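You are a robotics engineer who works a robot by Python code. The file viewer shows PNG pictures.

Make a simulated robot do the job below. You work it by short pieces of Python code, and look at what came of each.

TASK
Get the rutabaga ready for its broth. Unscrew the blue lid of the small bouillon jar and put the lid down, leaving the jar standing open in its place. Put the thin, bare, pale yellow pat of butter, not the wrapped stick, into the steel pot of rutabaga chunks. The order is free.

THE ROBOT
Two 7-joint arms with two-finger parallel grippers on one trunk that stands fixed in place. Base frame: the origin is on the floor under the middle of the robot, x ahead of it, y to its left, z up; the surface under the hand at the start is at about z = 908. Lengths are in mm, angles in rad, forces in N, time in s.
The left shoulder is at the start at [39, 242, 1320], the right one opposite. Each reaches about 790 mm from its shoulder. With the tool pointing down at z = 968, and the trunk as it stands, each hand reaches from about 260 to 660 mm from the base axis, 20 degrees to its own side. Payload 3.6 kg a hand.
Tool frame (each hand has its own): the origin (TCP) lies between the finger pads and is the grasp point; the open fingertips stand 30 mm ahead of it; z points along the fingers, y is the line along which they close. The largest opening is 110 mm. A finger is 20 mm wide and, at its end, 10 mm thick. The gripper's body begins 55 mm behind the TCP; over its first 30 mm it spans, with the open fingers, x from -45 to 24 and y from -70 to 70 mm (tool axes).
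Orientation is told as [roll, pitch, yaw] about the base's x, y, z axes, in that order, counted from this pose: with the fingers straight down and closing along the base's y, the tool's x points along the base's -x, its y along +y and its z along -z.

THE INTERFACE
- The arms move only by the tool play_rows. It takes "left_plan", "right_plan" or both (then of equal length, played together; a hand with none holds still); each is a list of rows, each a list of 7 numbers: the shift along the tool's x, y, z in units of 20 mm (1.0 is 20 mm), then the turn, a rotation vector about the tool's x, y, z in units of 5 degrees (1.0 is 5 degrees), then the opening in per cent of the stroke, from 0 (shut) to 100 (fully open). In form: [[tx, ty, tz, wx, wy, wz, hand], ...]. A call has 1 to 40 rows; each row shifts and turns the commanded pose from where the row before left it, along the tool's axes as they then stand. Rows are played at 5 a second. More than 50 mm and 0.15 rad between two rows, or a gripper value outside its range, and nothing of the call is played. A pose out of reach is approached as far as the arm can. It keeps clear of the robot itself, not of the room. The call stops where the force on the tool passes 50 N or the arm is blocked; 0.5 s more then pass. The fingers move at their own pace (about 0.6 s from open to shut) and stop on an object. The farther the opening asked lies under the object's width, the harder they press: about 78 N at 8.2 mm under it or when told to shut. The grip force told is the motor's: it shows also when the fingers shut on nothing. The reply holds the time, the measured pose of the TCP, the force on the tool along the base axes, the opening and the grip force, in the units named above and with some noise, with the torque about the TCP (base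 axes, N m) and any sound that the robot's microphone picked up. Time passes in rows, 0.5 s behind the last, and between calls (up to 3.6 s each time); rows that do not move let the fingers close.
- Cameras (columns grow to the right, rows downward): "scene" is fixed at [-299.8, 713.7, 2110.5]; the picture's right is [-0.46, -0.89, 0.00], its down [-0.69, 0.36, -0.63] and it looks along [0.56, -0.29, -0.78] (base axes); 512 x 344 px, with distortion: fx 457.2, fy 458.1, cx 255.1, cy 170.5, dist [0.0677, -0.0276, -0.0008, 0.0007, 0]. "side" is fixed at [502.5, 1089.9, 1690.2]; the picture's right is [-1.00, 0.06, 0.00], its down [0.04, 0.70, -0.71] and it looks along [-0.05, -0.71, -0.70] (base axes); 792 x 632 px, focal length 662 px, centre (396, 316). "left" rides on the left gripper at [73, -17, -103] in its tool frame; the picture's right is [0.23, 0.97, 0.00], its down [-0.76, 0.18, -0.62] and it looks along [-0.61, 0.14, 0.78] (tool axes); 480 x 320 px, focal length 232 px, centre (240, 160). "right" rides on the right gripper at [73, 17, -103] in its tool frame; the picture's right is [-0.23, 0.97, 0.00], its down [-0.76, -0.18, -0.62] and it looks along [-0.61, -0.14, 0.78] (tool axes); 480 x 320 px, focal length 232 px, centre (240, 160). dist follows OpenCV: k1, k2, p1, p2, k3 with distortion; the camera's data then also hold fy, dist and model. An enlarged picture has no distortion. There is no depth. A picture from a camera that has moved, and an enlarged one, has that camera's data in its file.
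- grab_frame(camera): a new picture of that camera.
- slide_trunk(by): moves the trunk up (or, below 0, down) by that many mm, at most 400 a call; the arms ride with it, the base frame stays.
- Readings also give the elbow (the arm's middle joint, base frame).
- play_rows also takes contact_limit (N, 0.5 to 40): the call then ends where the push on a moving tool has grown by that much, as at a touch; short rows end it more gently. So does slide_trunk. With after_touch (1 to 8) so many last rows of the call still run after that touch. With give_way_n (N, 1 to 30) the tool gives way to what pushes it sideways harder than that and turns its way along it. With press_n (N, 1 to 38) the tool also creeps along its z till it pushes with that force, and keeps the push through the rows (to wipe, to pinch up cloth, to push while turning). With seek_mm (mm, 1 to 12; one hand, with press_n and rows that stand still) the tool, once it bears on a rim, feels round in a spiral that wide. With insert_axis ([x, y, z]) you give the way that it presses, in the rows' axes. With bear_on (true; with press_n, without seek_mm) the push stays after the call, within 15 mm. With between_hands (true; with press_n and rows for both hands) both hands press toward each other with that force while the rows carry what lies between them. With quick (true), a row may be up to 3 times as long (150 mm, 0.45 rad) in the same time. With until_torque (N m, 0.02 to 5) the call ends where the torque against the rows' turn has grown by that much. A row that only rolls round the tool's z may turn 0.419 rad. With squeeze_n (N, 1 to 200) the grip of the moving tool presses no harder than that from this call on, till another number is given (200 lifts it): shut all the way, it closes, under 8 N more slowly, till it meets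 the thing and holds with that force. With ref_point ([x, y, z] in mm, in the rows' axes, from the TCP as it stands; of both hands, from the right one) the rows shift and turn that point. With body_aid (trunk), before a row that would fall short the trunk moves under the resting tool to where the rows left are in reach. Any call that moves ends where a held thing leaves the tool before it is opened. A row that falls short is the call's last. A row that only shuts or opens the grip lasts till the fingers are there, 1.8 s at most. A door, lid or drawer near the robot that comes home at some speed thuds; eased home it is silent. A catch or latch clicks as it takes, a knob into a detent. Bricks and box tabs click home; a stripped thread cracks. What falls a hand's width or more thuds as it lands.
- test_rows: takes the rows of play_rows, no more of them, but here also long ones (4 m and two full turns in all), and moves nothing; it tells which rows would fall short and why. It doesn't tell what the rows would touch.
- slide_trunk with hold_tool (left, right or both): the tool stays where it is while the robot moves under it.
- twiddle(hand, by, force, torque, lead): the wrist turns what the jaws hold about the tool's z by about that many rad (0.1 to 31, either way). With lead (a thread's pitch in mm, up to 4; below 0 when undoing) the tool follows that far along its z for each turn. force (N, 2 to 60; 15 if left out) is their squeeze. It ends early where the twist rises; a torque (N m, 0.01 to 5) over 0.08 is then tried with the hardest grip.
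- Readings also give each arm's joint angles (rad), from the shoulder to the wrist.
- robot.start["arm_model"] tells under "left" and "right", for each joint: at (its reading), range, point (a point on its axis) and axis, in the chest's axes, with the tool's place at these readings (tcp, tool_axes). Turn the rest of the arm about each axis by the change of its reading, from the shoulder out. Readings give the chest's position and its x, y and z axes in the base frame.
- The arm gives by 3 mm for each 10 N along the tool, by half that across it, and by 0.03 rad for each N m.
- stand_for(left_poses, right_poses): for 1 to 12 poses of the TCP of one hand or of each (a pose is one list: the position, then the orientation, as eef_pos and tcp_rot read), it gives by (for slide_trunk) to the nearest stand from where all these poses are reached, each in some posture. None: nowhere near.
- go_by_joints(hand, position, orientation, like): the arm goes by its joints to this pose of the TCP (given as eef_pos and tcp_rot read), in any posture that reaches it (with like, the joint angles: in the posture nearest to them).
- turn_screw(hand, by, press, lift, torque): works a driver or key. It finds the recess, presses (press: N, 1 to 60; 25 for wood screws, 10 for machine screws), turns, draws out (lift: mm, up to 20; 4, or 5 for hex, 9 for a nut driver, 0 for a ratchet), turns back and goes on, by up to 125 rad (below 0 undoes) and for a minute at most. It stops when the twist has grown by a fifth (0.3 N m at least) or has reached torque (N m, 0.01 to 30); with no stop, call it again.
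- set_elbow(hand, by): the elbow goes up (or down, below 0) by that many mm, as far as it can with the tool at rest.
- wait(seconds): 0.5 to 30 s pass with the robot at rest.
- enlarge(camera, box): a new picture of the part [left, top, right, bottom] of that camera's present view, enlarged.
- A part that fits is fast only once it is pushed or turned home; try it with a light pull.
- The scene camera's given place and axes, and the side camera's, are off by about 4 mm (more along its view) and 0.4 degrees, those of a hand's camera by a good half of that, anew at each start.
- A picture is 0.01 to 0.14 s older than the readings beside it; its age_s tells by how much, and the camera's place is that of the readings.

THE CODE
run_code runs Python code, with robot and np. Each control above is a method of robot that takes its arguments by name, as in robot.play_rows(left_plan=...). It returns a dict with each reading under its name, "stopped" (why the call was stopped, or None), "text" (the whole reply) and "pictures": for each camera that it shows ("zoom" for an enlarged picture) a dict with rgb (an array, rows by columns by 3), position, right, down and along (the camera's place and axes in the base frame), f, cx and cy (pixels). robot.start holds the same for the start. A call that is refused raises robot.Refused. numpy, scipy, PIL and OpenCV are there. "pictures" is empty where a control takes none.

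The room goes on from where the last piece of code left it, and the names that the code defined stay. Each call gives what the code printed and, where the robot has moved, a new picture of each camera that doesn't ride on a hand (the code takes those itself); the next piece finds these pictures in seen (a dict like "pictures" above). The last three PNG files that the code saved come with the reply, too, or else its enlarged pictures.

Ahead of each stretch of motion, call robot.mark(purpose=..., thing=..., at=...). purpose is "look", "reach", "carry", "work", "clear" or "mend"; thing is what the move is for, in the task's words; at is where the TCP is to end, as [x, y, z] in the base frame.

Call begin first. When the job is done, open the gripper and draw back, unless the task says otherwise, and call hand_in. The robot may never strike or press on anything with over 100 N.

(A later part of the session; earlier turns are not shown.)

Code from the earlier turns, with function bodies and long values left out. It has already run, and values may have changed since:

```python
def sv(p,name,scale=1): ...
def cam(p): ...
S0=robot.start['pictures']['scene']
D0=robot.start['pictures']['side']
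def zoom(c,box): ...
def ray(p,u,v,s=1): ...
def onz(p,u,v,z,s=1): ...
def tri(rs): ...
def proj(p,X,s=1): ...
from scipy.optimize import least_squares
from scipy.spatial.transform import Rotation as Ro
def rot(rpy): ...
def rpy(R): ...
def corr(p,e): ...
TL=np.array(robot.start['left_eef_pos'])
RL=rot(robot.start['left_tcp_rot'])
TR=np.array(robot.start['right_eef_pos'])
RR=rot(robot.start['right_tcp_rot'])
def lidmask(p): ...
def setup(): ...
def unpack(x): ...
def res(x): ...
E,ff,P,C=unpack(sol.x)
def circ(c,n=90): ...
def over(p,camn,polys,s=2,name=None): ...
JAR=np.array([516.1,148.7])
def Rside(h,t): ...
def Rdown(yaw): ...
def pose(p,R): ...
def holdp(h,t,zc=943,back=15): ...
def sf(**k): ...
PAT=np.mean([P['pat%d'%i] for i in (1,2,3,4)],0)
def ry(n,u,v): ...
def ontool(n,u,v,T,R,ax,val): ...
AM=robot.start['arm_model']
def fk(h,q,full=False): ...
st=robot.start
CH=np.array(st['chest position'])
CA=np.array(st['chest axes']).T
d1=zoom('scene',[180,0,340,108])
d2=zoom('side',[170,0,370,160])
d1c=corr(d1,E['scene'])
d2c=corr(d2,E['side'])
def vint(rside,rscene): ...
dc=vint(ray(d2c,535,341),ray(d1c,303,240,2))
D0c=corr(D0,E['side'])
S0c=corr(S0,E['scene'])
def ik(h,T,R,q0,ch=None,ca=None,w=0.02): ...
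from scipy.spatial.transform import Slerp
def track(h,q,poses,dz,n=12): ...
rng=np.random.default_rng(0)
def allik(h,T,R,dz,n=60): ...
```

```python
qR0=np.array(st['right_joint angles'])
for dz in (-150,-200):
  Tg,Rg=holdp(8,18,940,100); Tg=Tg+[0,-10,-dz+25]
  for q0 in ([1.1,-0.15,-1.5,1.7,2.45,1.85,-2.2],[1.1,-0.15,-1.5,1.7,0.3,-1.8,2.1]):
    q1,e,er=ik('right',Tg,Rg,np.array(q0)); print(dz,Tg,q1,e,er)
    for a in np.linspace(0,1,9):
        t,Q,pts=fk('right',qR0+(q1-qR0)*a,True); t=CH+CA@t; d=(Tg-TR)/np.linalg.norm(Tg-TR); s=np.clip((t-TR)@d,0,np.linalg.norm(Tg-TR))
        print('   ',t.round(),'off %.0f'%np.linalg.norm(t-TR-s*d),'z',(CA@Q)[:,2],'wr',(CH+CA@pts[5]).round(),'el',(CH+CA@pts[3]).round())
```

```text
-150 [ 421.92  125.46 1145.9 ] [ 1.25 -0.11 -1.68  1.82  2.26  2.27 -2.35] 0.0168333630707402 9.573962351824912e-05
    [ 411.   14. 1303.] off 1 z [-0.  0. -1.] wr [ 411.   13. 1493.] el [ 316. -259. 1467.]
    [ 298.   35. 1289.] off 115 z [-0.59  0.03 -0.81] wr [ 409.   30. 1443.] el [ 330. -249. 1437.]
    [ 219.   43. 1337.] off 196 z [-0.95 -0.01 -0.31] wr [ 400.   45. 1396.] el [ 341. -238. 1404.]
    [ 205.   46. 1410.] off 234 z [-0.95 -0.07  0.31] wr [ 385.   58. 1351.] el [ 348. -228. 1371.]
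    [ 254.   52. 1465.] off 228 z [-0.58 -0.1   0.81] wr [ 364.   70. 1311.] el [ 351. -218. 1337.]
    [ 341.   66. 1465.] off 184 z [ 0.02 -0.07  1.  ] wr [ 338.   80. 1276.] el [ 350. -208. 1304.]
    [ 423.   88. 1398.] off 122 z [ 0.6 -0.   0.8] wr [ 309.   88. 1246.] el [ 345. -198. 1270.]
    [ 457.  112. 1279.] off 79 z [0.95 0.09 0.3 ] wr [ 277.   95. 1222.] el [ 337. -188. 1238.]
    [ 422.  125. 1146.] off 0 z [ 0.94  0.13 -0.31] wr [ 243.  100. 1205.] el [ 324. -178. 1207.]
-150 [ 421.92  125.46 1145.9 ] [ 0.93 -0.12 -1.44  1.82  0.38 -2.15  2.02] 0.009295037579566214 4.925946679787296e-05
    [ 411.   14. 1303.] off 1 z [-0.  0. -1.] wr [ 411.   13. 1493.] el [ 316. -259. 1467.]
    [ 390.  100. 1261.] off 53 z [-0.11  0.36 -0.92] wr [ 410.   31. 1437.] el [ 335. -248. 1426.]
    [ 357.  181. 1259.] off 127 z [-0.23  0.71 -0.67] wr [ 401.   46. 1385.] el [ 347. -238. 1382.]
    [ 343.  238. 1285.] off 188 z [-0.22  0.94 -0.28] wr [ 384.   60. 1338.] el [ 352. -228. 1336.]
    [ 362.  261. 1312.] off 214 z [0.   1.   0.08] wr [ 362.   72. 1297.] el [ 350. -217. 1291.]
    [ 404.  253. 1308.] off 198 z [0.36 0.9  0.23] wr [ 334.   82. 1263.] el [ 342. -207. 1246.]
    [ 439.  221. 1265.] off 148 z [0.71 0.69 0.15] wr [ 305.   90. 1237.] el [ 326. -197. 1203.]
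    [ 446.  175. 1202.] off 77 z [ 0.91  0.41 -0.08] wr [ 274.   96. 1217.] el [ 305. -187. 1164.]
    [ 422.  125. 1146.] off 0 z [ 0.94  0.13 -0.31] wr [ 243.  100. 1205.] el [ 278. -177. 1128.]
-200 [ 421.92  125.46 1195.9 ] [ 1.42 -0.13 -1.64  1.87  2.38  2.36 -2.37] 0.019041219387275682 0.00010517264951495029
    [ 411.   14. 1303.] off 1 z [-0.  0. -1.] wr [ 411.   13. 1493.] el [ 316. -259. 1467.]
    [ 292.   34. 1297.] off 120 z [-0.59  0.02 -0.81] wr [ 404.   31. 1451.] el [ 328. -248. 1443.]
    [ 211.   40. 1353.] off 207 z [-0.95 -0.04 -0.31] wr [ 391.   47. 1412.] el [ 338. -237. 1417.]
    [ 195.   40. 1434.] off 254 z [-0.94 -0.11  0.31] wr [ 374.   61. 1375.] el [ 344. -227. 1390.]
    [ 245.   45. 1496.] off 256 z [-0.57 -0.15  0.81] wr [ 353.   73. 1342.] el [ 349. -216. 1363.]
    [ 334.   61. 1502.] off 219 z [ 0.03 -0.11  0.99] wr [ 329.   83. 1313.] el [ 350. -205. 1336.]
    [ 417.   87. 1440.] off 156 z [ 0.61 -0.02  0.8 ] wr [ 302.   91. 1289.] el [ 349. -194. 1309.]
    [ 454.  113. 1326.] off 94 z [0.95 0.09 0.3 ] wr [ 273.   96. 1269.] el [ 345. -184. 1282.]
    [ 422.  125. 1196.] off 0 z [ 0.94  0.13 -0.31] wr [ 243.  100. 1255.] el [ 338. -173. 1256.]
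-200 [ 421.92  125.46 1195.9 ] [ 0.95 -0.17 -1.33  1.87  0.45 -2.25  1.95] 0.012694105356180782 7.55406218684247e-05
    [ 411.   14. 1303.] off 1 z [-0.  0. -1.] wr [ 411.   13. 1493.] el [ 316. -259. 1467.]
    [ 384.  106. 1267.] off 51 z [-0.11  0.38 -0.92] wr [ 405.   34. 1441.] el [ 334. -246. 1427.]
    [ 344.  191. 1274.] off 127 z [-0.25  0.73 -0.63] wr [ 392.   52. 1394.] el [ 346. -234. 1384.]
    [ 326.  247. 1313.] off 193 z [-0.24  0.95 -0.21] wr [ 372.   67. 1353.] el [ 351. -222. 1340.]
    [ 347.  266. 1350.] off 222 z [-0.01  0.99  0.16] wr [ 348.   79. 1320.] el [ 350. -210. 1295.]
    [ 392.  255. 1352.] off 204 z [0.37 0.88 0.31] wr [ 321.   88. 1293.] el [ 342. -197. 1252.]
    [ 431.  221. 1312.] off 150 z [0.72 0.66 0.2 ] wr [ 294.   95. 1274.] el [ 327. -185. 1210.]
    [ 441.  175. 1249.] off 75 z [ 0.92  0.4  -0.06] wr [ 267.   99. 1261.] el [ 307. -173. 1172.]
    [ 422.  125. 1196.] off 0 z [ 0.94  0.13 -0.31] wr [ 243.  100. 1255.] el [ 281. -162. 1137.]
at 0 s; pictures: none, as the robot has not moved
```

```python
from scipy.optimize import minimize
def best(h,T,R,q0,dz=0,ch=None,ca=None):
    ch=CH+[0,0,dz] if ch is None else ch; ca=CA if ca is None else ca; rg=np.array(AM[h]['range'])
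    def eq(x):
        t,Q=fk(h,x[:7]); return np.concatenate([(ch+ca@t-T)/200,Ro.from_matrix(ca@Q@R.T).as_rotvec()])
    s=minimize(lambda x:-x[7],np.r_[q0,0],method='SLSQP',constraints=[{'type':'eq','fun':eq},{'type':'ineq','fun':lambda x:np.r_[x[:7]-rg[:,0]-x[7],rg[:,1]-x[:7]-x[7]]}])
    return s.x[:7],round(s.x[7],2),(ch+ca@fk(h,s.x[:7],True)[2][3]).round(),round(float(np.abs(eq(s.x)).max()),3)
for dz in (-200,-250,-300,-350):
    for h in (8,15):
        for t in (18,22):
            print(dz,h,t,*best('right',*holdp(h,t,940,18),[2,-0.35,-2.2,1.5,-2.8,1.5,-1.3],dz))
    for T,y in (([*JAR,1000],-25),([*JAR,1040],-25),([*JAR,1040],65),([*PAT[:2],940],-72),([480,450,1065],-30)):
        print('     L',T,y,*best('left',np.array(T),Rdown(y),[2,0.45,-1.8,1.4,2.5,-1.9,1.5+np.radians(y)],dz))
```

```text
-200 8 18 [ 1.99 -0.44 -2.3   1.53 -2.9   1.51 -1.25] -0.03 [ 302.  -90. 1201.] 0.0
-200 8 22 [ 1.98 -0.39 -2.24  1.53 -2.85  1.48 -1.32] 0.01 [ 308. -102. 1201.] 0.0
-200 15 18 [ 2.09 -0.44 -2.39  1.61 -2.91  1.34 -1.06] -0.04 [ 293.  -89. 1223.] 0.0
-200 15 22 [ 2.07 -0.39 -2.32  1.61 -2.85  1.3  -1.16] 0.01 [ 302. -104. 1223.] 0.0
     L [np.float64(516.1), np.float64(148.7), 1000] -25 [ 1.62  0.48 -1.34  1.43  2.35 -2.26  1.33] 0.51 [ 329.  360. 1126.] 0.0
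     L [np.float64(516.1), np.float64(148.7), 1040] -25 [ 1.75  0.47 -1.4   1.39  2.46 -2.27  1.33] 0.4 [ 328.  357. 1161.] 0.0
     L [np.float64(516.1), np.float64(148.7), 1040] 65 [ 1.98  0.47 -1.78  1.39  2.52 -1.93  2.66] 0.35 [ 315.  356. 1217.] 0.0
     L [np.float64(502.6317427128183), np.float64(1.932277415070287), 940] -72 [ 1.64  0.12 -1.57  1.24  2.21 -1.92  0.49] 0.52 [ 353.  249. 1127.] 0.0
     L [480, 450, 1065] -30 [ 1.98  1.07 -1.66  1.35  2.53 -2.3   0.61] 0.33 [ 205.  501. 1180.] 0.0
-250 8 18 [ 2.1  -0.38 -2.2   1.58 -2.84  1.51 -1.33] 0.03 [ 298. -105. 1183.] 0.0
-250 8 22 [ 2.07 -0.33 -2.14  1.57 -2.79  1.49 -1.42] 0.07 [ 305. -117. 1180.] 0.0
-250 15 18 [ 2.19 -0.37 -2.29  1.66 -2.83  1.32 -1.15] 0.03 [ 288. -107. 1206.] 0.0
-250 15 22 [ 2.16 -0.32 -2.22  1.65 -2.78  1.29 -1.26] 0.08 [ 298. -122. 1202.] 0.0
     L [np.float64(516.1), np.float64(148.7), 1000] -25 [ 1.77  0.47 -1.42  1.38  2.49 -2.28  1.33] 0.37 [ 327.  356. 1119.] 0.0
     L [np.float64(516.1), np.float64(148.7), 1040] -25 [ 1.88  0.44 -1.47  1.31  2.61 -2.32  1.33] 0.26 [ 323.  349. 1149.] 0.0
     L [np.float64(516.1), np.float64(148.7), 1040] 65 [ 2.    0.44 -1.65  1.31  2.62 -2.15  2.76] 0.24 [ 315.  349. 1175.] 0.0
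     L [np.float64(502.6317427128183), np.float64(1.932277415070287), 940] -72 [ 1.75  0.11 -1.57  1.22  2.34 -1.99  0.52] 0.51 [ 350.  247. 1110.] 0.0
     L [480, 450, 1065] -30 [ 2.18  1.   -1.84  1.25  2.68 -2.37  0.61] 0.19 [ 207.  489. 1167.] 0.0
-300 8 18 [ 2.18 -0.31 -2.1   1.61 -2.77  1.5  -1.43] 0.09 [ 293. -122. 1160.] 0.0
-300 8 22 [ 2.14 -0.27 -2.04  1.59 -2.73  1.5  -1.53] 0.13 [ 301. -133. 1154.] 0.0
-300 15 18 [ 2.26 -0.3  -2.19  1.68 -2.76  1.3  -1.27] 0.11 [ 283. -128. 1181.] 0.0
-300 15 22 [ 2.22 -0.24 -2.11  1.66 -2.7   1.3  -1.4 ] 0.16 [ 294. -142. 1174.] 0.0
     L [np.float64(516.1), np.float64(148.7), 1000] -25 [ 1.91  0.43 -1.48  1.29  2.63 -2.34  1.33] 0.23 [ 322.  347. 1107.] 0.0
     L [np.float64(516.1), np.float64(148.7), 1040] -25 [ 2.01  0.39 -1.52  1.2   2.75 -2.4   1.33] 0.11 [ 316.  335. 1135.] 0.0
     L [np.float64(516.1), np.float64(148.7), 1040] 65 [ 2.02  0.4  -1.53  1.2   2.75 -2.4   2.89] 0.11 [ 315.  335. 1136.] 0.0
     L [np.float64(502.6317427128183), np.float64(1.932277415070287), 940] -72 [ 1.67  0.06 -1.26  1.17  2.4  -2.4   0.75] 0.46 [ 352.  234. 1045.] 0.0
     L [480, 450, 1065] -30 [ 2.33  0.9  -1.97  1.11  2.83 -2.46  0.61] 0.03 [ 210.  470. 1151.] 0.0
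-350 8 18 [ 2.23 -0.25 -2.    1.6  -2.71  1.51 -1.56] 0.15 [ 288. -138. 1130.] 0.0
-350 8 22 [ 2.19 -0.22 -1.94  1.58 -2.68  1.52 -1.66] 0.18 [ 297. -147. 1122.] 0.0
-350 15 18 [ 2.31 -0.22 -2.08  1.68 -2.68  1.3  -1.41] 0.18 [ 279. -149. 1150.] 0.0
-350 15 22 [ 2.25 -0.17 -2.    1.65 -2.64  1.32 -1.56] 0.23 [ 291. -161. 1139.] 0.0
     L [np.float64(516.1), np.float64(148.7), 1000] -25 [ 2.04  0.38 -1.53  1.17  2.78 -2.42  1.33] 0.08 [ 314.  331. 1092.] 0.0
     L [np.float64(516.1), np.float64(148.7), 1040] -25 [ 2.13  0.33 -1.59  1.03  2.92 -2.51  1.33] -0.05 [ 306.  314. 1118.] 0.0
     L [np.float64(516.1), np.float64(148.7), 1040] 65 [ 2.13  0.33 -1.59  1.03  2.92 -2.51  2.9 ] -0.05 [ 306.  314. 1118.] 0.0
     L [np.float64(502.6317427128183), np.float64(1.932277415070287), 940] -72 [ 1.79  0.03 -1.26  1.07  2.54 -2.5   0.79] 0.32 [ 347.  224. 1030.] 0.0
     L [480, 450, 1065] -30 [ 2.42  0.78 -2.08  0.92  3.01 -2.59  0.61] -0.15 [ 218.  442. 1133.] 0.0
at 0 s; pictures: none, as the robot has not moved
```

```python
from scipy.interpolate import PchipInterpolator, CubicSpline
from scipy.spatial.transform import RotationSpline
def to_rows(T0,Q0,seq):
    rows=[]
    for T,Q,g in seq:
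        rows.append([*(Q0.T@(T-T0)/20),*(np.degrees(Ro.from_matrix(Q0.T@Q).as_rotvec())/5),float(np.clip(g/1.1,0,100))]); T0,Q0=T,Q
    return [[float(a) for a in r] for r in rows]
def path(way,n=None,step=28,astep=0.11,ease=True):
    # way: list of (T,R,opening mm), first is the start; one smooth curve through them
    Ts=np.array([w[0] for w in way],float); Rs=Ro.from_matrix([w[1] for w in way]); gs=np.array([w[2] for w in way],float)
    d=[max(np.linalg.norm(Ts[i+1]-Ts[i])/step,(Rs[i].inv()*Rs[i+1]).magnitude()/astep,0.3) for i in range(len(way)-1)]
    s=np.r_[0,np.cumsum(d)]
    if n is None: n=int(np.ceil(s[-1]*(1.25 if ease else 1)))+1
    u=np.linspace(0,1,n+1)[1:]
    if ease:
        a=0.2; vm=1/(1-a); u=np.where(u<a,vm*u*u/(2*a),np.where(u>1-a,1-vm*(1-u)**2/(2*a),vm*(u-a/2)))
    u=np.clip(u*s[-1],0,s[-1]); f=PchipInterpolator(s,Ts); sl=Slerp(s,Rs)
    return [(f(x),sl(x).as_matrix(),float(np.interp(x,s,gs))) for x in u]
def mk(way,**k): return to_rows(np.array(way[0][0],float),way[0][1],path(way,**k))
def tst(**k):
    try: return robot.test_rows(**k)['text']
    except robot.Refused as e: return 'REF '+str(e)
for dz in (200,230,260,290):
    up=np.array([0,0,dz])
    for h,t in ((8,20),):
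        a=holdp(h,t+6,965,85); b=holdp(h,t,940,18)
        rr=mk([(TR,RR,110),(a[0]+up,a[1],76),(b[0]+up,b[1],74)],n=24)+[[0]*6+[60]]*16
        ll=mk([(TL,RL,110),(np.array([*JAR,1050])+up,Rdown(-25),76),(np.array([*JAR,1001])+up,Rdown(-25),72)],n=26)+mk([(np.zeros(3),Rdown(-25),62),(np.zeros(3),Rdown(65),62)],n=12,ease=False)+[[0,0,-.8,0,0,0,56]]*2
        print(dz,h,t,tst(left_plan=ll,right_plan=rr),'\n')
```

```text
200 8 20 every row is in reach 

230 8 20 every row is in reach 

260 8 20 every row is in reach 

290 8 20 every row is in reach
at 0 s; pictures: scene, side
```

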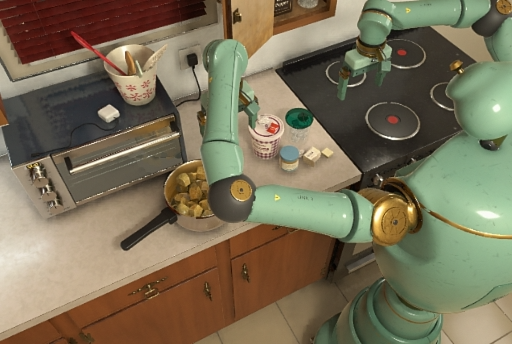

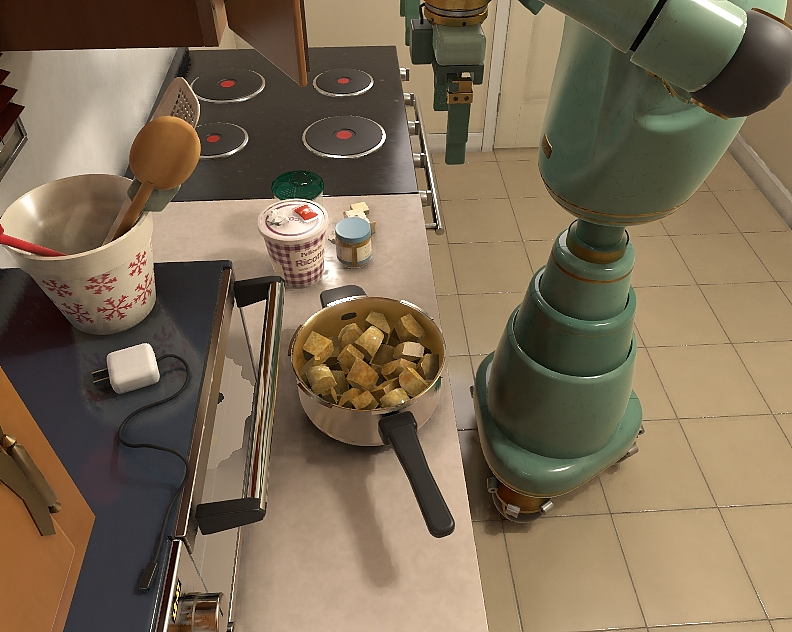

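```python
for dz,lz in ((100,1001),(140,1001),(170,1001),(330,1001),(370,1001),(250,990),(250,975),(250,950)):
    up=np.array([0,0,dz])
    for h,t in ((8,19),):
        a=holdp(h,t+6,965,85); b=holdp(h,t,940,18)
        rr=mk([(TR,RR,110),(a[0]+up,a[1],76),(b[0]+up,b[1],74)],n=24)+[[0]*6+[60]]*16
        ll=mk([(TL,RL,110),(np.array([*JAR,1050])+up,Rdown(-25),76),(np.array([*JAR,lz])+up,Rdown(-25),72)],n=26)+mk([(np.zeros(3),Rdown(-25),62),(np.zeros(3),Rdown(65),62)],n=12,ease=False)+[[0,0,-.8,0,0,0,56]]*2
        print(dz,lz,h,t,tst(left_plan=ll,right_plan=rr),'\n')
for dz in (220,250,280):
    up=np.array([0,0,dz])
    ll=mk([(TL,RL,110),(np.array([*PAT[:2],940])+up,Rdown(-72),50),(np.array([470,100,1060])+up,Rdown(-60),50),(np.array([470,400,1068])+up,Rdown(-30),50),(np.array([490,460,1020])+up,Rdown(-30),50)],n=40,ease=False)
    rr=mk([(TR,RR,110),(TR+[0,-300,0],RR,110)],n=10)+[[0]*6+[100]]*30
    print(dz,tst(left_plan=ll,right_plan=rr))
```

```text
100 1001 8 19 right hand would fall short: row 18, 19, 20, 21, 23 (row 18: joint 2, 5 at its end (1 is at the shoulder); short by 14.0 mm and 0.052 rad; another posture of the arm reaches the last pose; with body_aid the robot looks for a place from which the rows are in reach) 

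140 1001 8 19 right hand would fall short: row 19, 20, 21, 22 (row 19: joint 2, 5 at its end (1 is at the shoulder); short by 18.0 mm and 0.035 rad; another posture of the arm reaches the last pose; with body_aid the robot looks for a place from which the rows are in reach) 

170 1001 8 19 right hand would fall short: row 20, 21, 22 (row 20: joint 2, 5 at its end (1 is at the shoulder); short by 9.0 mm and 0.017 rad; another posture of the arm reaches the last pose; with body_aid the robot looks for a place from which the rows are in reach) 

330 1001 8 19 left hand would fall short: row 7, 10 (row 7: joint 5 at its end (1 is at the shoulder); short by 24.0 mm and 0.017 rad; another posture of the arm reaches the last pose; with body_aid the robot looks for a place from which the rows are in reach) 

370 1001 8 19 left hand would fall short: row 5, 6, 7, 8, 9, 11, 13 (row 5: joint 5 at its end (1 is at the shoulder); short by 26.0 mm and 0.017 rad; another posture of the arm reaches the last pose; with body_aid the robot looks for a place from which the rows are in reach) 

250 990 8 19 every row is in reach 

250 975 8 19 every row is in reach 

250 950 8 19 every row is in reach 

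220 every row is in reach
250 every row is in reach
280 every row is in reach
at 0 s; pictures: scene, side
```

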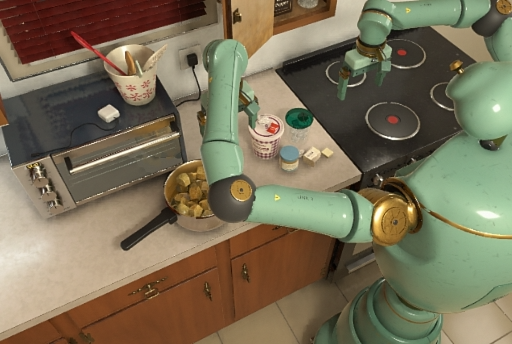

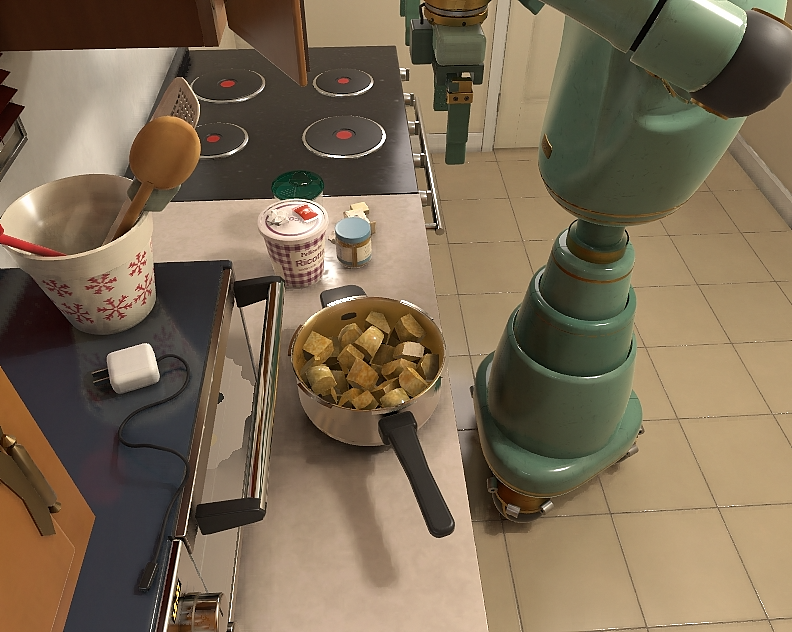

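```python
def show(r):
    global last; last=r
    print('stopped:',r['stopped'],'t',r['t'])
    for h in('left','right'):
        print(' ',h,np.array(r[h+'_eef_pos']),np.degrees(r[h+'_tcp_rot']),'F',np.array(r[h+'_ft_force']),'M',np.array(r[h+'_ft_torque']),'w',r[h+'_width'],'g',r[h+'_grasp_force'],'q',np.array(r[h+'_joint angles']),'el',np.array(r[h+'_elbow']))
    print('  chest',r.get('chest position'),r.get('chest axes')[0])
    ex=[l for l in r['text'].split('\n') if not l.startswith(('left_e','right_e','left_t','right_t','left_ft','right_ft','left_w','right_w','left_g','right_g','left_j','right_j','chest','t:','trunk'))]
    if ex: print('  ',ex)
def cur(h): return np.array(last[h+'_eef_pos'],float),rot(last[h+'_tcp_rot']),float(min(110,last[h+'_width']))
robot.mark(purpose='reach',thing='small bouillon jar',at=[410,13,1048])
r=robot.slide_trunk(by=-255); show(r)
```

```text
stopped: None t 3.7
  left [ 443.6  408.3 1034.2] [0.23 7.91 0.17] F [ 0.  -0.5  0.2] M [-0.02  0.01  0.01] w 110.3 g 0.0 q [ 2.94  1.15 -2.41  1.79  2.86 -2.26  1.32] el [ 205.7  519.2 1182.2]
  right [ 411.9   13.6 1048.3] [-0.06  0.11  0.11] F [-0.7 -0.3  0.2] M [0.01 0.   0.  ] w 109.9 g 0.1 q [ 2.4   0.2  -1.58  1.77 -1.63  1.9  -2.19] el [ 383.7 -275.  1223.7]
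  chest [99.5, -1.1, 1067.1] [0.9612, 0.0, -0.2757]
   ['the left hand was carried 47.0 mm aside']
at 4 s; pictures: scene, side
```

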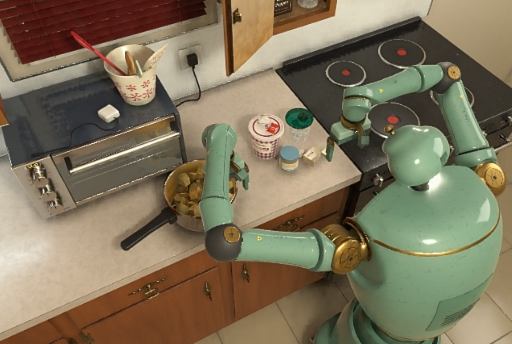

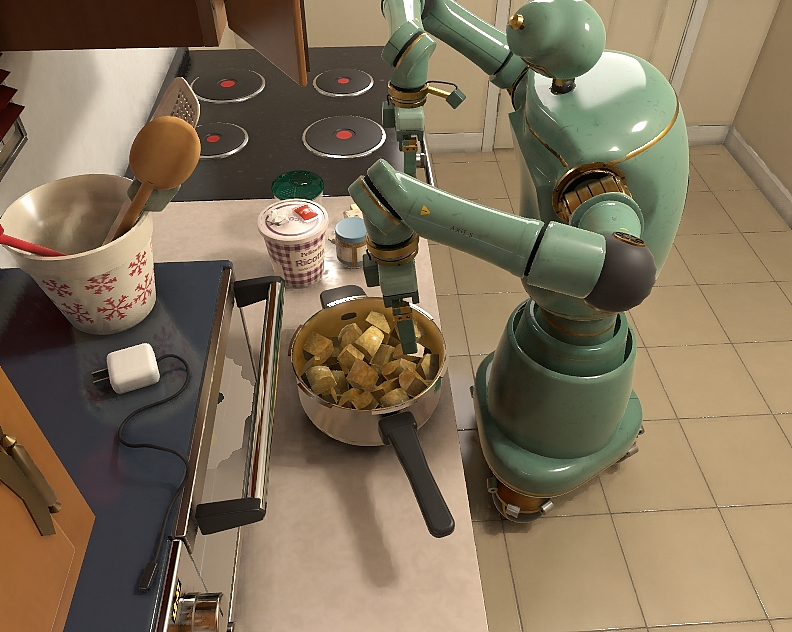

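```python
zp2=zoom('side',[270,270,470,460]); sv(zp2,'zp2.png',1.3)
L1=robot.grab_frame(camera='left')['pictures']['left']; R1=robot.grab_frame(camera='right')['pictures']['right']
pl=[circ(c) for c in C.values()]+[[P['pat%d'%i] for i in (1,2,3,4,1)]]
over(L1,'left',[circ(C['pot'])],2,'l.png'); over(R1,'right',[pl[0],pl[1],pl[-1]],2,'r.png')
CH1=np.array(last['chest position']); CA1=np.array(last['chest axes']).T
for h in (0,8,15,22):
    for t in (18,22,26):
        print(h,t,*best('right',*holdp(h,t,940,18),[2.3,-0.35,-2.2,1.7,-2.8,1.5,-1.3],ch=CH1,ca=CA1),'|',*best('right',*holdp(h,t,940,18),[1.5,-0.2,-1.5,1.7,2.5,1.9,-2.2],ch=CH1,ca=CA1))
for T,y in (([*JAR,1000],-25),([*JAR,1040],-25),([*JAR,1040],65),([*PAT[:2],940],-72),([480,450,1065],-30)):
    print('     L',np.array(T),y,*best('left',np.array(T),Rdown(y),[2.3,0.45,-1.8,1.6,2.5,-1.9,1.5+np.radians(y)],ch=CH1,ca=CA1))
print('option B')
for T,y in (([*JAR,1000],-25),([*JAR,1040],-25),([*JAR,1000],65),([*JAR,1040],65),([*PAT[:2],940],-72)):
    print('     R',np.array(T),y,*best('right',np.array(T),Rdown(y),[2.3,0,-1.6,1,-1.7,1.9,-2.2-np.radians(y)],ch=CH1,ca=CA1))
for h in (-10,-25,-35):
    for t in (18,22):
        print('  L',h,t,*best('left',*holdp(h,t,940,18),[2.5,0.3,-2.5,2,2.5,-1.0,1.3],ch=CH1,ca=CA1))
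```

```text
0 18 [ 2.31 -0.45 -2.03  1.68 -2.91  1.97 -1.5 ] -0.05 [ 365.  -84. 1171.] 0.0 | [ 1.57 -0.28 -1.57  1.68  2.13  2.58 -2.6 ] 0.12 [ 398. -129.  981.] 0.0
0 22 [ 2.29 -0.41 -1.98  1.68 -2.87  1.94 -1.54] -0.01 [ 372.  -93. 1169.] 0.0 | [ 1.64 -0.28 -1.57  1.68  2.3   2.55 -2.53] 0.12 [ 404. -129. 1001.] 0.0
0 26 [ 2.27 -0.38 -1.94  1.67 -2.84  1.92 -1.6 ] 0.02 [ 379. -103. 1166.] 0.0 | [ 1.7  -0.28 -1.57  1.67  2.48  2.5  -2.44] 0.12 [ 407. -130. 1019.] 0.0
8 18 [ 2.4  -0.41 -2.08  1.79 -2.87  1.77 -1.35] -0.01 [ 361.  -94. 1193.] 0.0 | [ 1.57 -0.2  -1.57  1.79  2.3   2.36 -2.48] 0.21 [ 407. -154.  979.] 0.0
8 22 [ 2.37 -0.37 -2.03  1.79 -2.83  1.74 -1.41] 0.03 [ 369. -106. 1191.] 0.0 | [ 1.64 -0.2  -1.57  1.79  2.45  2.34 -2.42] 0.21 [ 412. -154.  999.] 0.0
8 26 [ 2.34 -0.33 -1.98  1.78 -2.79  1.73 -1.48] 0.07 [ 377. -117. 1186.] 0.0 | [ 1.71 -0.2  -1.57  1.78  2.62  2.31 -2.35] 0.21 [ 416. -154. 1019.] 0.0
15 18 [ 2.49 -0.4  -2.14  1.87 -2.86  1.58 -1.19] 0.0 [ 351.  -99. 1215.] 0.0 | [ 1.58 -0.12 -1.57  1.87  2.44  2.17 -2.39] 0.28 [ 413. -177.  980.] 0.0
15 22 [ 2.46 -0.35 -2.1   1.87 -2.81  1.55 -1.27] 0.05 [ 360. -113. 1213.] 0.0 | [ 1.64 -0.12 -1.57  1.87  2.58  2.16 -2.35] 0.28 [ 418. -176. 1000.] 0.0
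15 26 [ 2.42 -0.3  -2.04  1.85 -2.76  1.53 -1.37] 0.1 [ 371. -127. 1207.] 0.0 | [ 1.59 -0.13 -1.49  1.85  2.59  2.18 -2.45] 0.27 [ 414. -175.  986.] 0.0
22 18 [ 2.6  -0.42 -2.23  1.94 -2.88  1.38 -0.98] -0.01 [ 332.  -96. 1238.] 0.0 | [ 1.51 -0.04 -1.52  1.94  2.5   1.98 -2.4 ] 0.36 [ 411. -200.  960.] 0.0
22 22 [ 2.57 -0.35 -2.18  1.93 -2.81  1.34 -1.09] 0.05 [ 344. -113. 1237.] 0.0 | [ 1.44 -0.06 -1.42  1.93  2.52  2.01 -2.53] 0.34 [ 405. -195.  944.] 0.0
22 26 [ 2.52 -0.29 -2.12  1.91 -2.75  1.31 -1.21] 0.11 [ 357. -131. 1231.] 0.0 | [ 1.41 -0.08 -1.35  1.91  2.55  2.05 -2.63] 0.32 [ 400. -189.  935.] 0.0
     L [ 516.1  148.7 1000. ] -25 [ 2.24  0.62 -1.68  1.76  2.57 -2.    1.36] 0.29 [ 370.  397. 1163.] 0.0
     L [ 516.1  148.7 1040. ] -25 [ 2.34  0.59 -1.69  1.69  2.69 -2.07  1.36] 0.18 [ 363.  391. 1188.] 0.0
     L [ 516.1  148.7 1040. ] 65 [ 2.43  0.58 -1.82  1.69  2.69 -1.95  2.83] 0.17 [ 353.  387. 1208.] 0.0
     L [502.63   1.93 940.  ] -72 [ 1.93  0.22 -1.46  1.61  2.37 -2.1   0.87] 0.49 [ 428.  279. 1091.] 0.0
     L [ 480  450 1065] -30 [ 2.87  1.16 -2.28  1.6   2.77 -2.28  0.65] 0.1 [ 210.  518. 1176.] 0.0
option B
     R [ 516.1  148.7 1000. ] -25 [ 2.16 -0.36 -1.57  0.83 -1.99  2.08 -2.21] 0.05 [ 387. -107. 1148.] 0.0
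     R [ 516.1  148.7 1040. ] -25 [ 2.25 -0.4  -1.57  0.71 -1.97  2.17 -2.33] 0.0 [ 373.  -96. 1170.] 0.0
     R [ 516.1  148.7 1000. ] 65 [ 2.3  -0.37 -1.84  0.83 -1.57  1.89 -3.74] -0.74 [ 373. -103. 1178.] 0.0
     R [ 516.1  148.7 1040. ] 65 [ 2.37 -0.41 -1.84  0.71 -1.57  2.01 -3.87] -0.87 [ 360.  -92. 1192.] 0.0
     R [502.63   1.93 940.  ] -72 [ 2.02  0.2  -1.57  1.6  -2.04  1.95 -1.12] 0.6 [ 425. -277. 1116.] 0.0
  L -10 18 [ 2.58  0.4  -2.64  2.6   0.63 -1.71  3.02] -0.08 [ 353.  350. 1238.] 0.0
  L -10 22 [ 2.64  0.41 -2.64  2.59  0.65 -1.56  2.95] -0.08 [ 341.  352. 1252.] 0.0
  L -25 18 [ 2.52  0.83 -2.62  2.57  0.16 -1.22  2.47] -0.06 [ 307.  460. 1180.] 0.0
  L -25 22 [ 2.58  0.82 -2.61  2.56  0.26 -1.13  2.41] -0.05 [ 302.  458. 1193.] 0.0
  L -35 18 [ 2.49  1.04 -2.56  2.51 -0.04 -0.81  2.18] 0.01 [ 271.  501. 1145.] 0.0
  L -35 22 [ 2.53  1.03 -2.55  2.5   0.12 -0.76  2.07] 0.01 [ 269.  499. 1154.] 0.0
at 4 s; pictures: zp2.png, l.png, r.png
```

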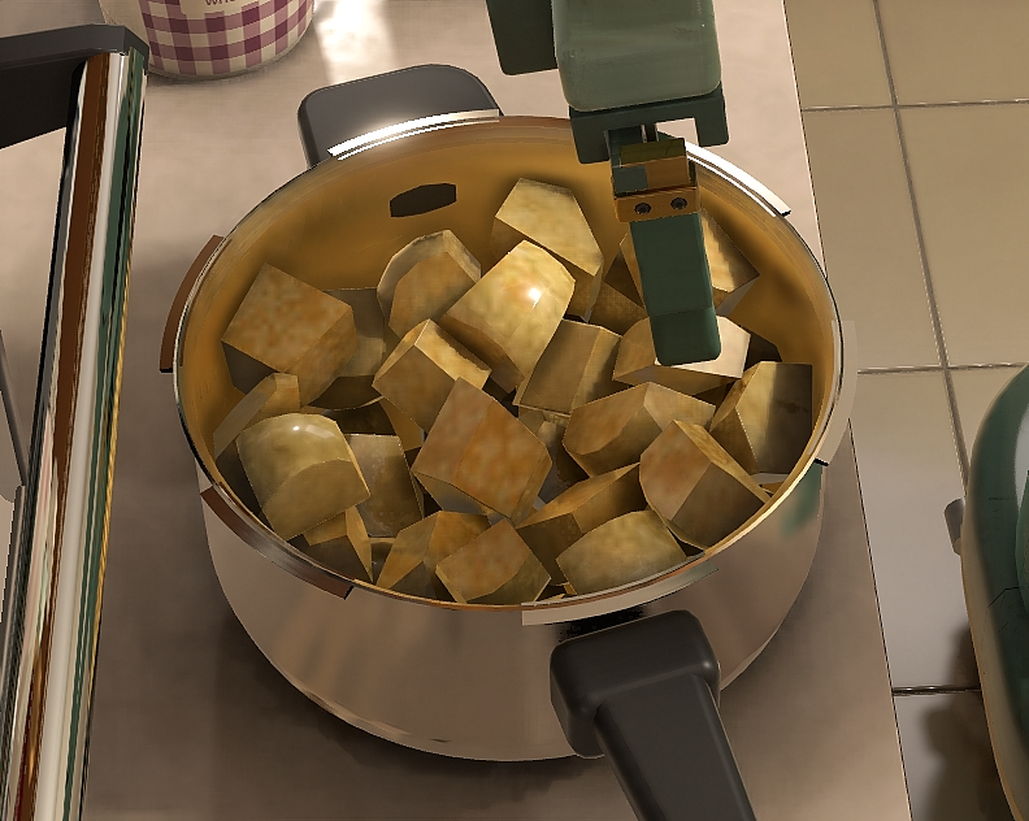

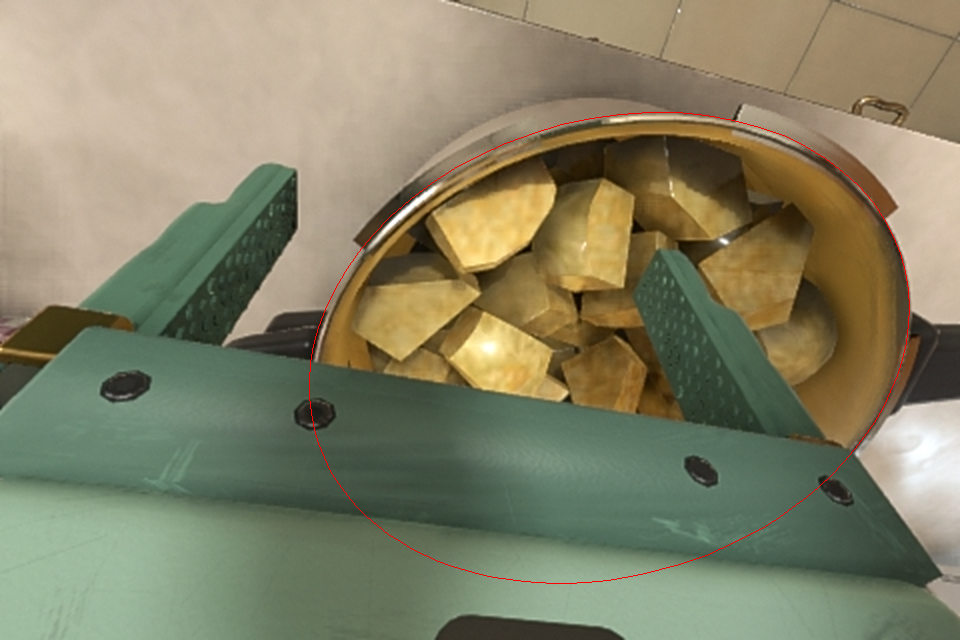

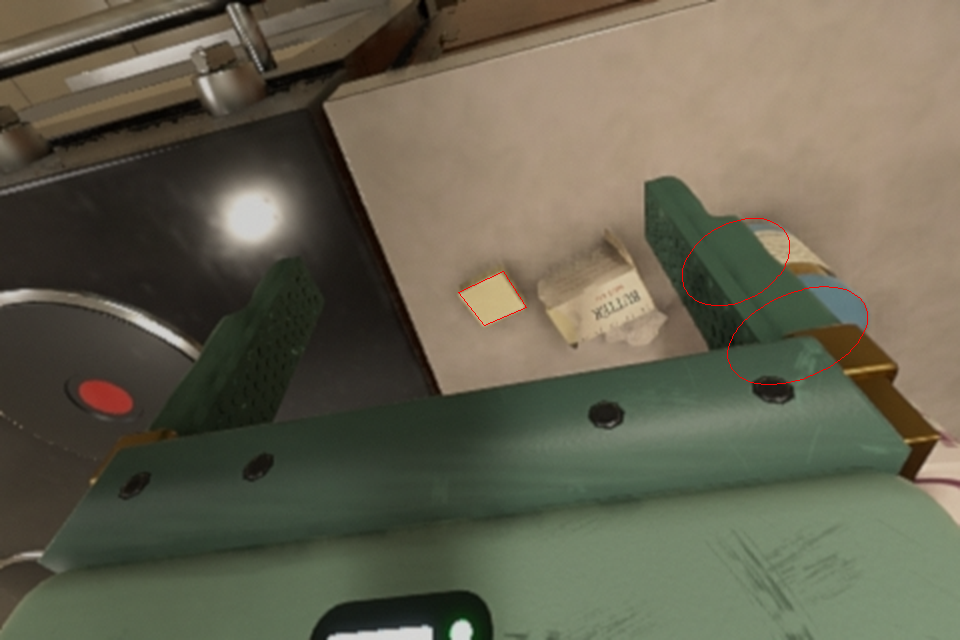

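```python
def box(c,h,A=np.eye(3)): return (np.array(c,float),np.array(h,float),A)
def bx(x,y,z): return box([np.mean(x),np.mean(y),np.mean(z)],[abs(x[1]-x[0])/2,abs(y[1]-y[0])/2,abs(z[1]-z[0])/2])
def hand_boxes(h,T,R,w):
    s=1 if h=='right' else -1
    A=np.array([[-0.227*s,0.974,0],[-0.762,-0.177*s,-0.623],[-0.607,-0.141*s,0.782]]).T
    B={'tipA':bx((-10,10),(w/2,w/2+10),(4,30)),'tipB':bx((-10,10),(-w/2,-w/2-10),(4,30)),'finA':bx((-11,11),(w/2,w/2+15),(-55,4)),'finB':bx((-11,11),(-w/2,-w/2-15),(-55,4)),
       'rail':bx((-23,23),(-57,57),(-76,-55)),'body':bx((-26,24),(-59,59),(-105,-76)),'sbox':bx((-45,-24),(-20,20),(-98,-58)),'flange':bx((-36,36),(-36,36),(-140,-105)),'wrist':bx((-48,48),(-48,48),(-235,-140)),
       'cam':box(np.array([73,17*s,-103])-14*A[:,2],[15,15,16],A),'brk':bx((36,80),(4*s,22*s),(-132,-120))}
    return {k:(T+R@c,hh,R@A) for k,(c,hh,A) in B.items()}
def bpts(b,n=9):
    g=np.linspace(-1,1,n); G=np.array(np.meshgrid(g,g,g)).reshape(3,-1).T; G=G[np.abs(G).max(1)>0.99]; return b[0]+(G*b[1])@b[2].T
def sdb(b,X):
    q=np.abs((X-b[0])@b[2])-b[1]; return np.linalg.norm(np.maximum(q,0),axis=1)+np.minimum(q.max(1),0)
def sdc(c,r0,r1,z0,z1,X):
    r=np.interp(X[:,2],[z0,z1],[r0,r1]); q=np.stack([np.linalg.norm(X[:,:2]-c,axis=1)-r,X[:,2]-z1],1); return np.linalg.norm(np.maximum(q,0),axis=1)+np.minimum(q.max(1),0)
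Rz=lambda d:Ro.from_euler('z',d,degrees=True).as_matrix()
stc=(P['st1']+P['st2'])/2+Rz(19.6)@[0,-26,-16]
OBJ={'counter':lambda X:np.where(X[:,0]>378,X[:,2]-910,np.hypot(378-X[:,0],np.maximum(X[:,2]-910,0))),
 'tub':lambda X:np.minimum(sdc(C['tub'][:2],46,56,910,1031,X),np.where(X[:,2]>1017,sdc(C['tub'][:2],60,60,910,1031,X),99)),'tubtop':lambda X:sdc(C['tub'][:2],45,45,910,1052,X),
 'cup':lambda X:sdc(C['cup'][:2],36,49.5,910,1016,X),'stick':lambda X:sdb(box(stc,[17,26,16],Rz(19.6)),X),'flap':lambda X:sdb(box([478.8,78,926],[7.5,1,16],Rz(43)),X),
 'wad':lambda X:np.linalg.norm((X-[546,88,917])*[1,1,1.3],axis=1)-20,'jar':lambda X:sdc(JAR,32,32,910,982,X),'pot':lambda X:sdc(C['pot'][:2],112,112,910,1016,X),'helper':lambda X:sdb(box([528,345,998],[40,25,12],Rz(14)),X),
 'oven':lambda X:sdb(bx((590,900),(455,900),(910,1180)),X),'door':lambda X:sdb(box([613,240,1631],[108,10,300],Rz(-60)),X)}
def clear(h,T,R,w,lim=20,skip=()):
    out=[]
    for k,b in hand_boxes(h,np.array(T,float),R,w).items():
        X=bpts(b)
        for o,f in OBJ.items():
            if o in skip: continue
            d=f(X).min()
            if d<lim: out.append((round(float(d),1),k,o))
    return sorted(out)
def hh(l,r_):
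    A=hand_boxes('left',np.array(l[0],float),*l[1:]);B=hand_boxes('right',np.array(r_[0],float),*r_[1:])
    return sorted((round(float(min(sdb(a,bpts(b)).min(),sdb(b,bpts(a)).min())),1),ka,kb) for ka,a in A.items() for kb,b in B.items())[:2]
def edges(b):
    c,h,A=b; S=[(-1,-1,-1),(1,-1,-1),(1,1,-1),(-1,1,-1),(-1,-1,-1),(-1,-1,1),(1,-1,1),(1,-1,-1),(1,-1,1),(1,1,1),(1,1,-1),(1,1,1),(-1,1,1),(-1,1,-1),(-1,1,1),(-1,-1,1)]
    return [c+A@(np.array(s)*h) for s in S]
g3=zoom('side',[350,30,500,150]); B=hand_boxes('right',*cur('right')); over(g3,'side',[edges(B[k]) for k in('cam','brk','sbox','rail')],1.3,'g3.png')
for h,t,zc,bk in ((8,22,938,19),(12,22,938,19),(10,20,938,19),(10,24,936,19)):
    hp=holdp(h,t,zc,bk); print(h,t,zc,bk,clear('right',*hp,72,15))
    for y in (-25,-10,5,20,45,65): print('    ',y,hh(([*JAR,1001],Rdown(y),71),(*hp,64)))
for y in (-30,-25,-20,60,65,70): print(y,clear('left',[*JAR,1001],Rdown(y),71,20,('jar',)))
```

```text
8 22 938 19 [(-10.7, 'cam', 'counter'), (4.0, 'tipA', 'jar'), (4.0, 'tipB', 'jar'), (4.7, 'finB', 'stick'), (5.3, 'finA', 'jar'), (5.3, 'finB', 'jar'), (5.5, 'tipB', 'wad'), (8.5, 'tipB', 'stick'), (9.1, 'finB', 'flap'), (14.6, 'tipA', 'counter'), (14.6, 'tipB', 'counter')]
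     -25 [(7.2, 'tipB', 'finB'), (18.1, 'tipB', 'tipB')]
     -10 [(10.8, 'tipB', 'finB'), (18.1, 'tipB', 'tipB')]
     5 [(15.0, 'tipB', 'finB'), (16.6, 'tipA', 'finA')]
     20 [(12.4, 'tipA', 'finA'), (18.1, 'tipA', 'tipA')]
     45 [(6.6, 'tipA', 'finA'), (18.4, 'tipA', 'tipA')]
     65 [(6.4, 'finA', 'sbox'), (6.9, 'tipA', 'finA')]
12 22 938 19 [(-11.8, 'cam', 'counter'), (3.1, 'finB', 'stick'), (4.0, 'tipA', 'jar'), (4.0, 'tipB', 'jar'), (4.2, 'tipB', 'wad'), (5.3, 'finA', 'jar'), (5.3, 'finB', 'jar'), (6.2, 'finB', 'flap'), (7.8, 'tipB', 'stick'), (14.6, 'tipA', 'counter'), (14.6, 'tipB', 'counter')]
     -25 [(6.6, 'tipB', 'finB'), (18.4, 'tipB', 'tipB')]
     -10 [(9.7, 'tipB', 'finB'), (18.1, 'tipB', 'tipB')]
     5 [(13.8, 'tipB', 'finB'), (17.5, 'tipA', 'finA')]
     20 [(13.5, 'tipA', 'finA'), (17.7, 'tipB', 'finB')]
     45 [(7.2, 'tipA', 'finA'), (18.1, 'tipA', 'tipA')]
     65 [(7.0, 'tipA', 'finA'), (7.8, 'finA', 'sbox')]
10 20 938 19 [(-16.6, 'cam', 'counter'), (3.9, 'finB', 'stick'), (4.0, 'tipA', 'jar'), (4.0, 'tipB', 'jar'), (4.6, 'tipB', 'wad'), (5.5, 'finA', 'jar'), (5.5, 'finB', 'jar'), (7.6, 'finB', 'flap'), (8.2, 'tipB', 'stick'), (14.8, 'tipA', 'counter'), (14.8, 'tipB', 'counter')]
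     -25 [(8.3, 'tipB', 'finB'), (18.5, 'tipB', 'tipB')]
     -10 [(11.5, 'tipB', 'finB'), (18.5, 'tipB', 'tipB')]
     5 [(15.2, 'tipB', 'finB'), (17.7, 'tipA', 'finA')]
     20 [(13.9, 'tipA', 'finA'), (18.5, 'tipA', 'tipA')]
     45 [(8.3, 'tipA', 'finA'), (18.5, 'tipA', 'tipA')]
     65 [(8.4, 'tipA', 'finA'), (9.3, 'finA', 'sbox')]
10 24 936 19 [(-7.9, 'cam', 'counter'), (3.7, 'finB', 'stick'), (4.0, 'tipA', 'jar'), (4.0, 'tipB', 'jar'), (4.0, 'tipB', 'wad'), (5.2, 'finA', 'jar'), (5.2, 'finB', 'jar'), (7.7, 'finB', 'flap'), (8.2, 'tipB', 'stick'), (12.4, 'tipA', 'counter'), (12.4, 'tipB', 'counter')]
     -25 [(7.0, 'tipB', 'finB'), (19.9, 'tipB', 'tipB')]
     -10 [(10.8, 'tipB', 'finB'), (19.8, 'tipB', 'tipB')]
     5 [(15.3, 'tipB', 'finB'), (18.2, 'tipA', 'finA')]
     20 [(13.8, 'tipA', 'finA'), (19.5, 'tipB', 'finB')]
     45 [(7.0, 'tipA', 'finA'), (19.9, 'tipA', 'tipA')]
     65 [(4.4, 'finA', 'sbox'), (7.2, 'tipA', 'finA')]
-30 [(3.5, 'finA', 'tub'), (6.3, 'rail', 'tubtop'), (13.6, 'tipA', 'tub'), (18.5, 'finA', 'tubtop'), (19.8, 'sbox', 'tubtop')]
-25 [(7.1, 'finA', 'tub'), (9.6, 'rail', 'tubtop'), (16.7, 'tipA', 'tub'), (17.2, 'sbox', 'tubtop')]
-20 [(11.1, 'finA', 'tub'), (13.6, 'rail', 'tubtop'), (15.1, 'sbox', 'tubtop')]
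60 [(10.5, 'finB', 'tub'), (13.0, 'rail', 'tubtop'), (15.4, 'sbox', 'tubtop'), (19.6, 'tipB', 'tub')]
65 [(6.6, 'finB', 'tub'), (9.0, 'rail', 'tubtop'), (16.2, 'tipB', 'tub'), (17.5, 'sbox', 'tubtop')]
70 [(3.0, 'finB', 'tub'), (5.9, 'rail', 'tubtop'), (13.1, 'tipB', 'tub'), (18.0, 'finB', 'tubtop')]
at 4 s; pictures: g3.png
```

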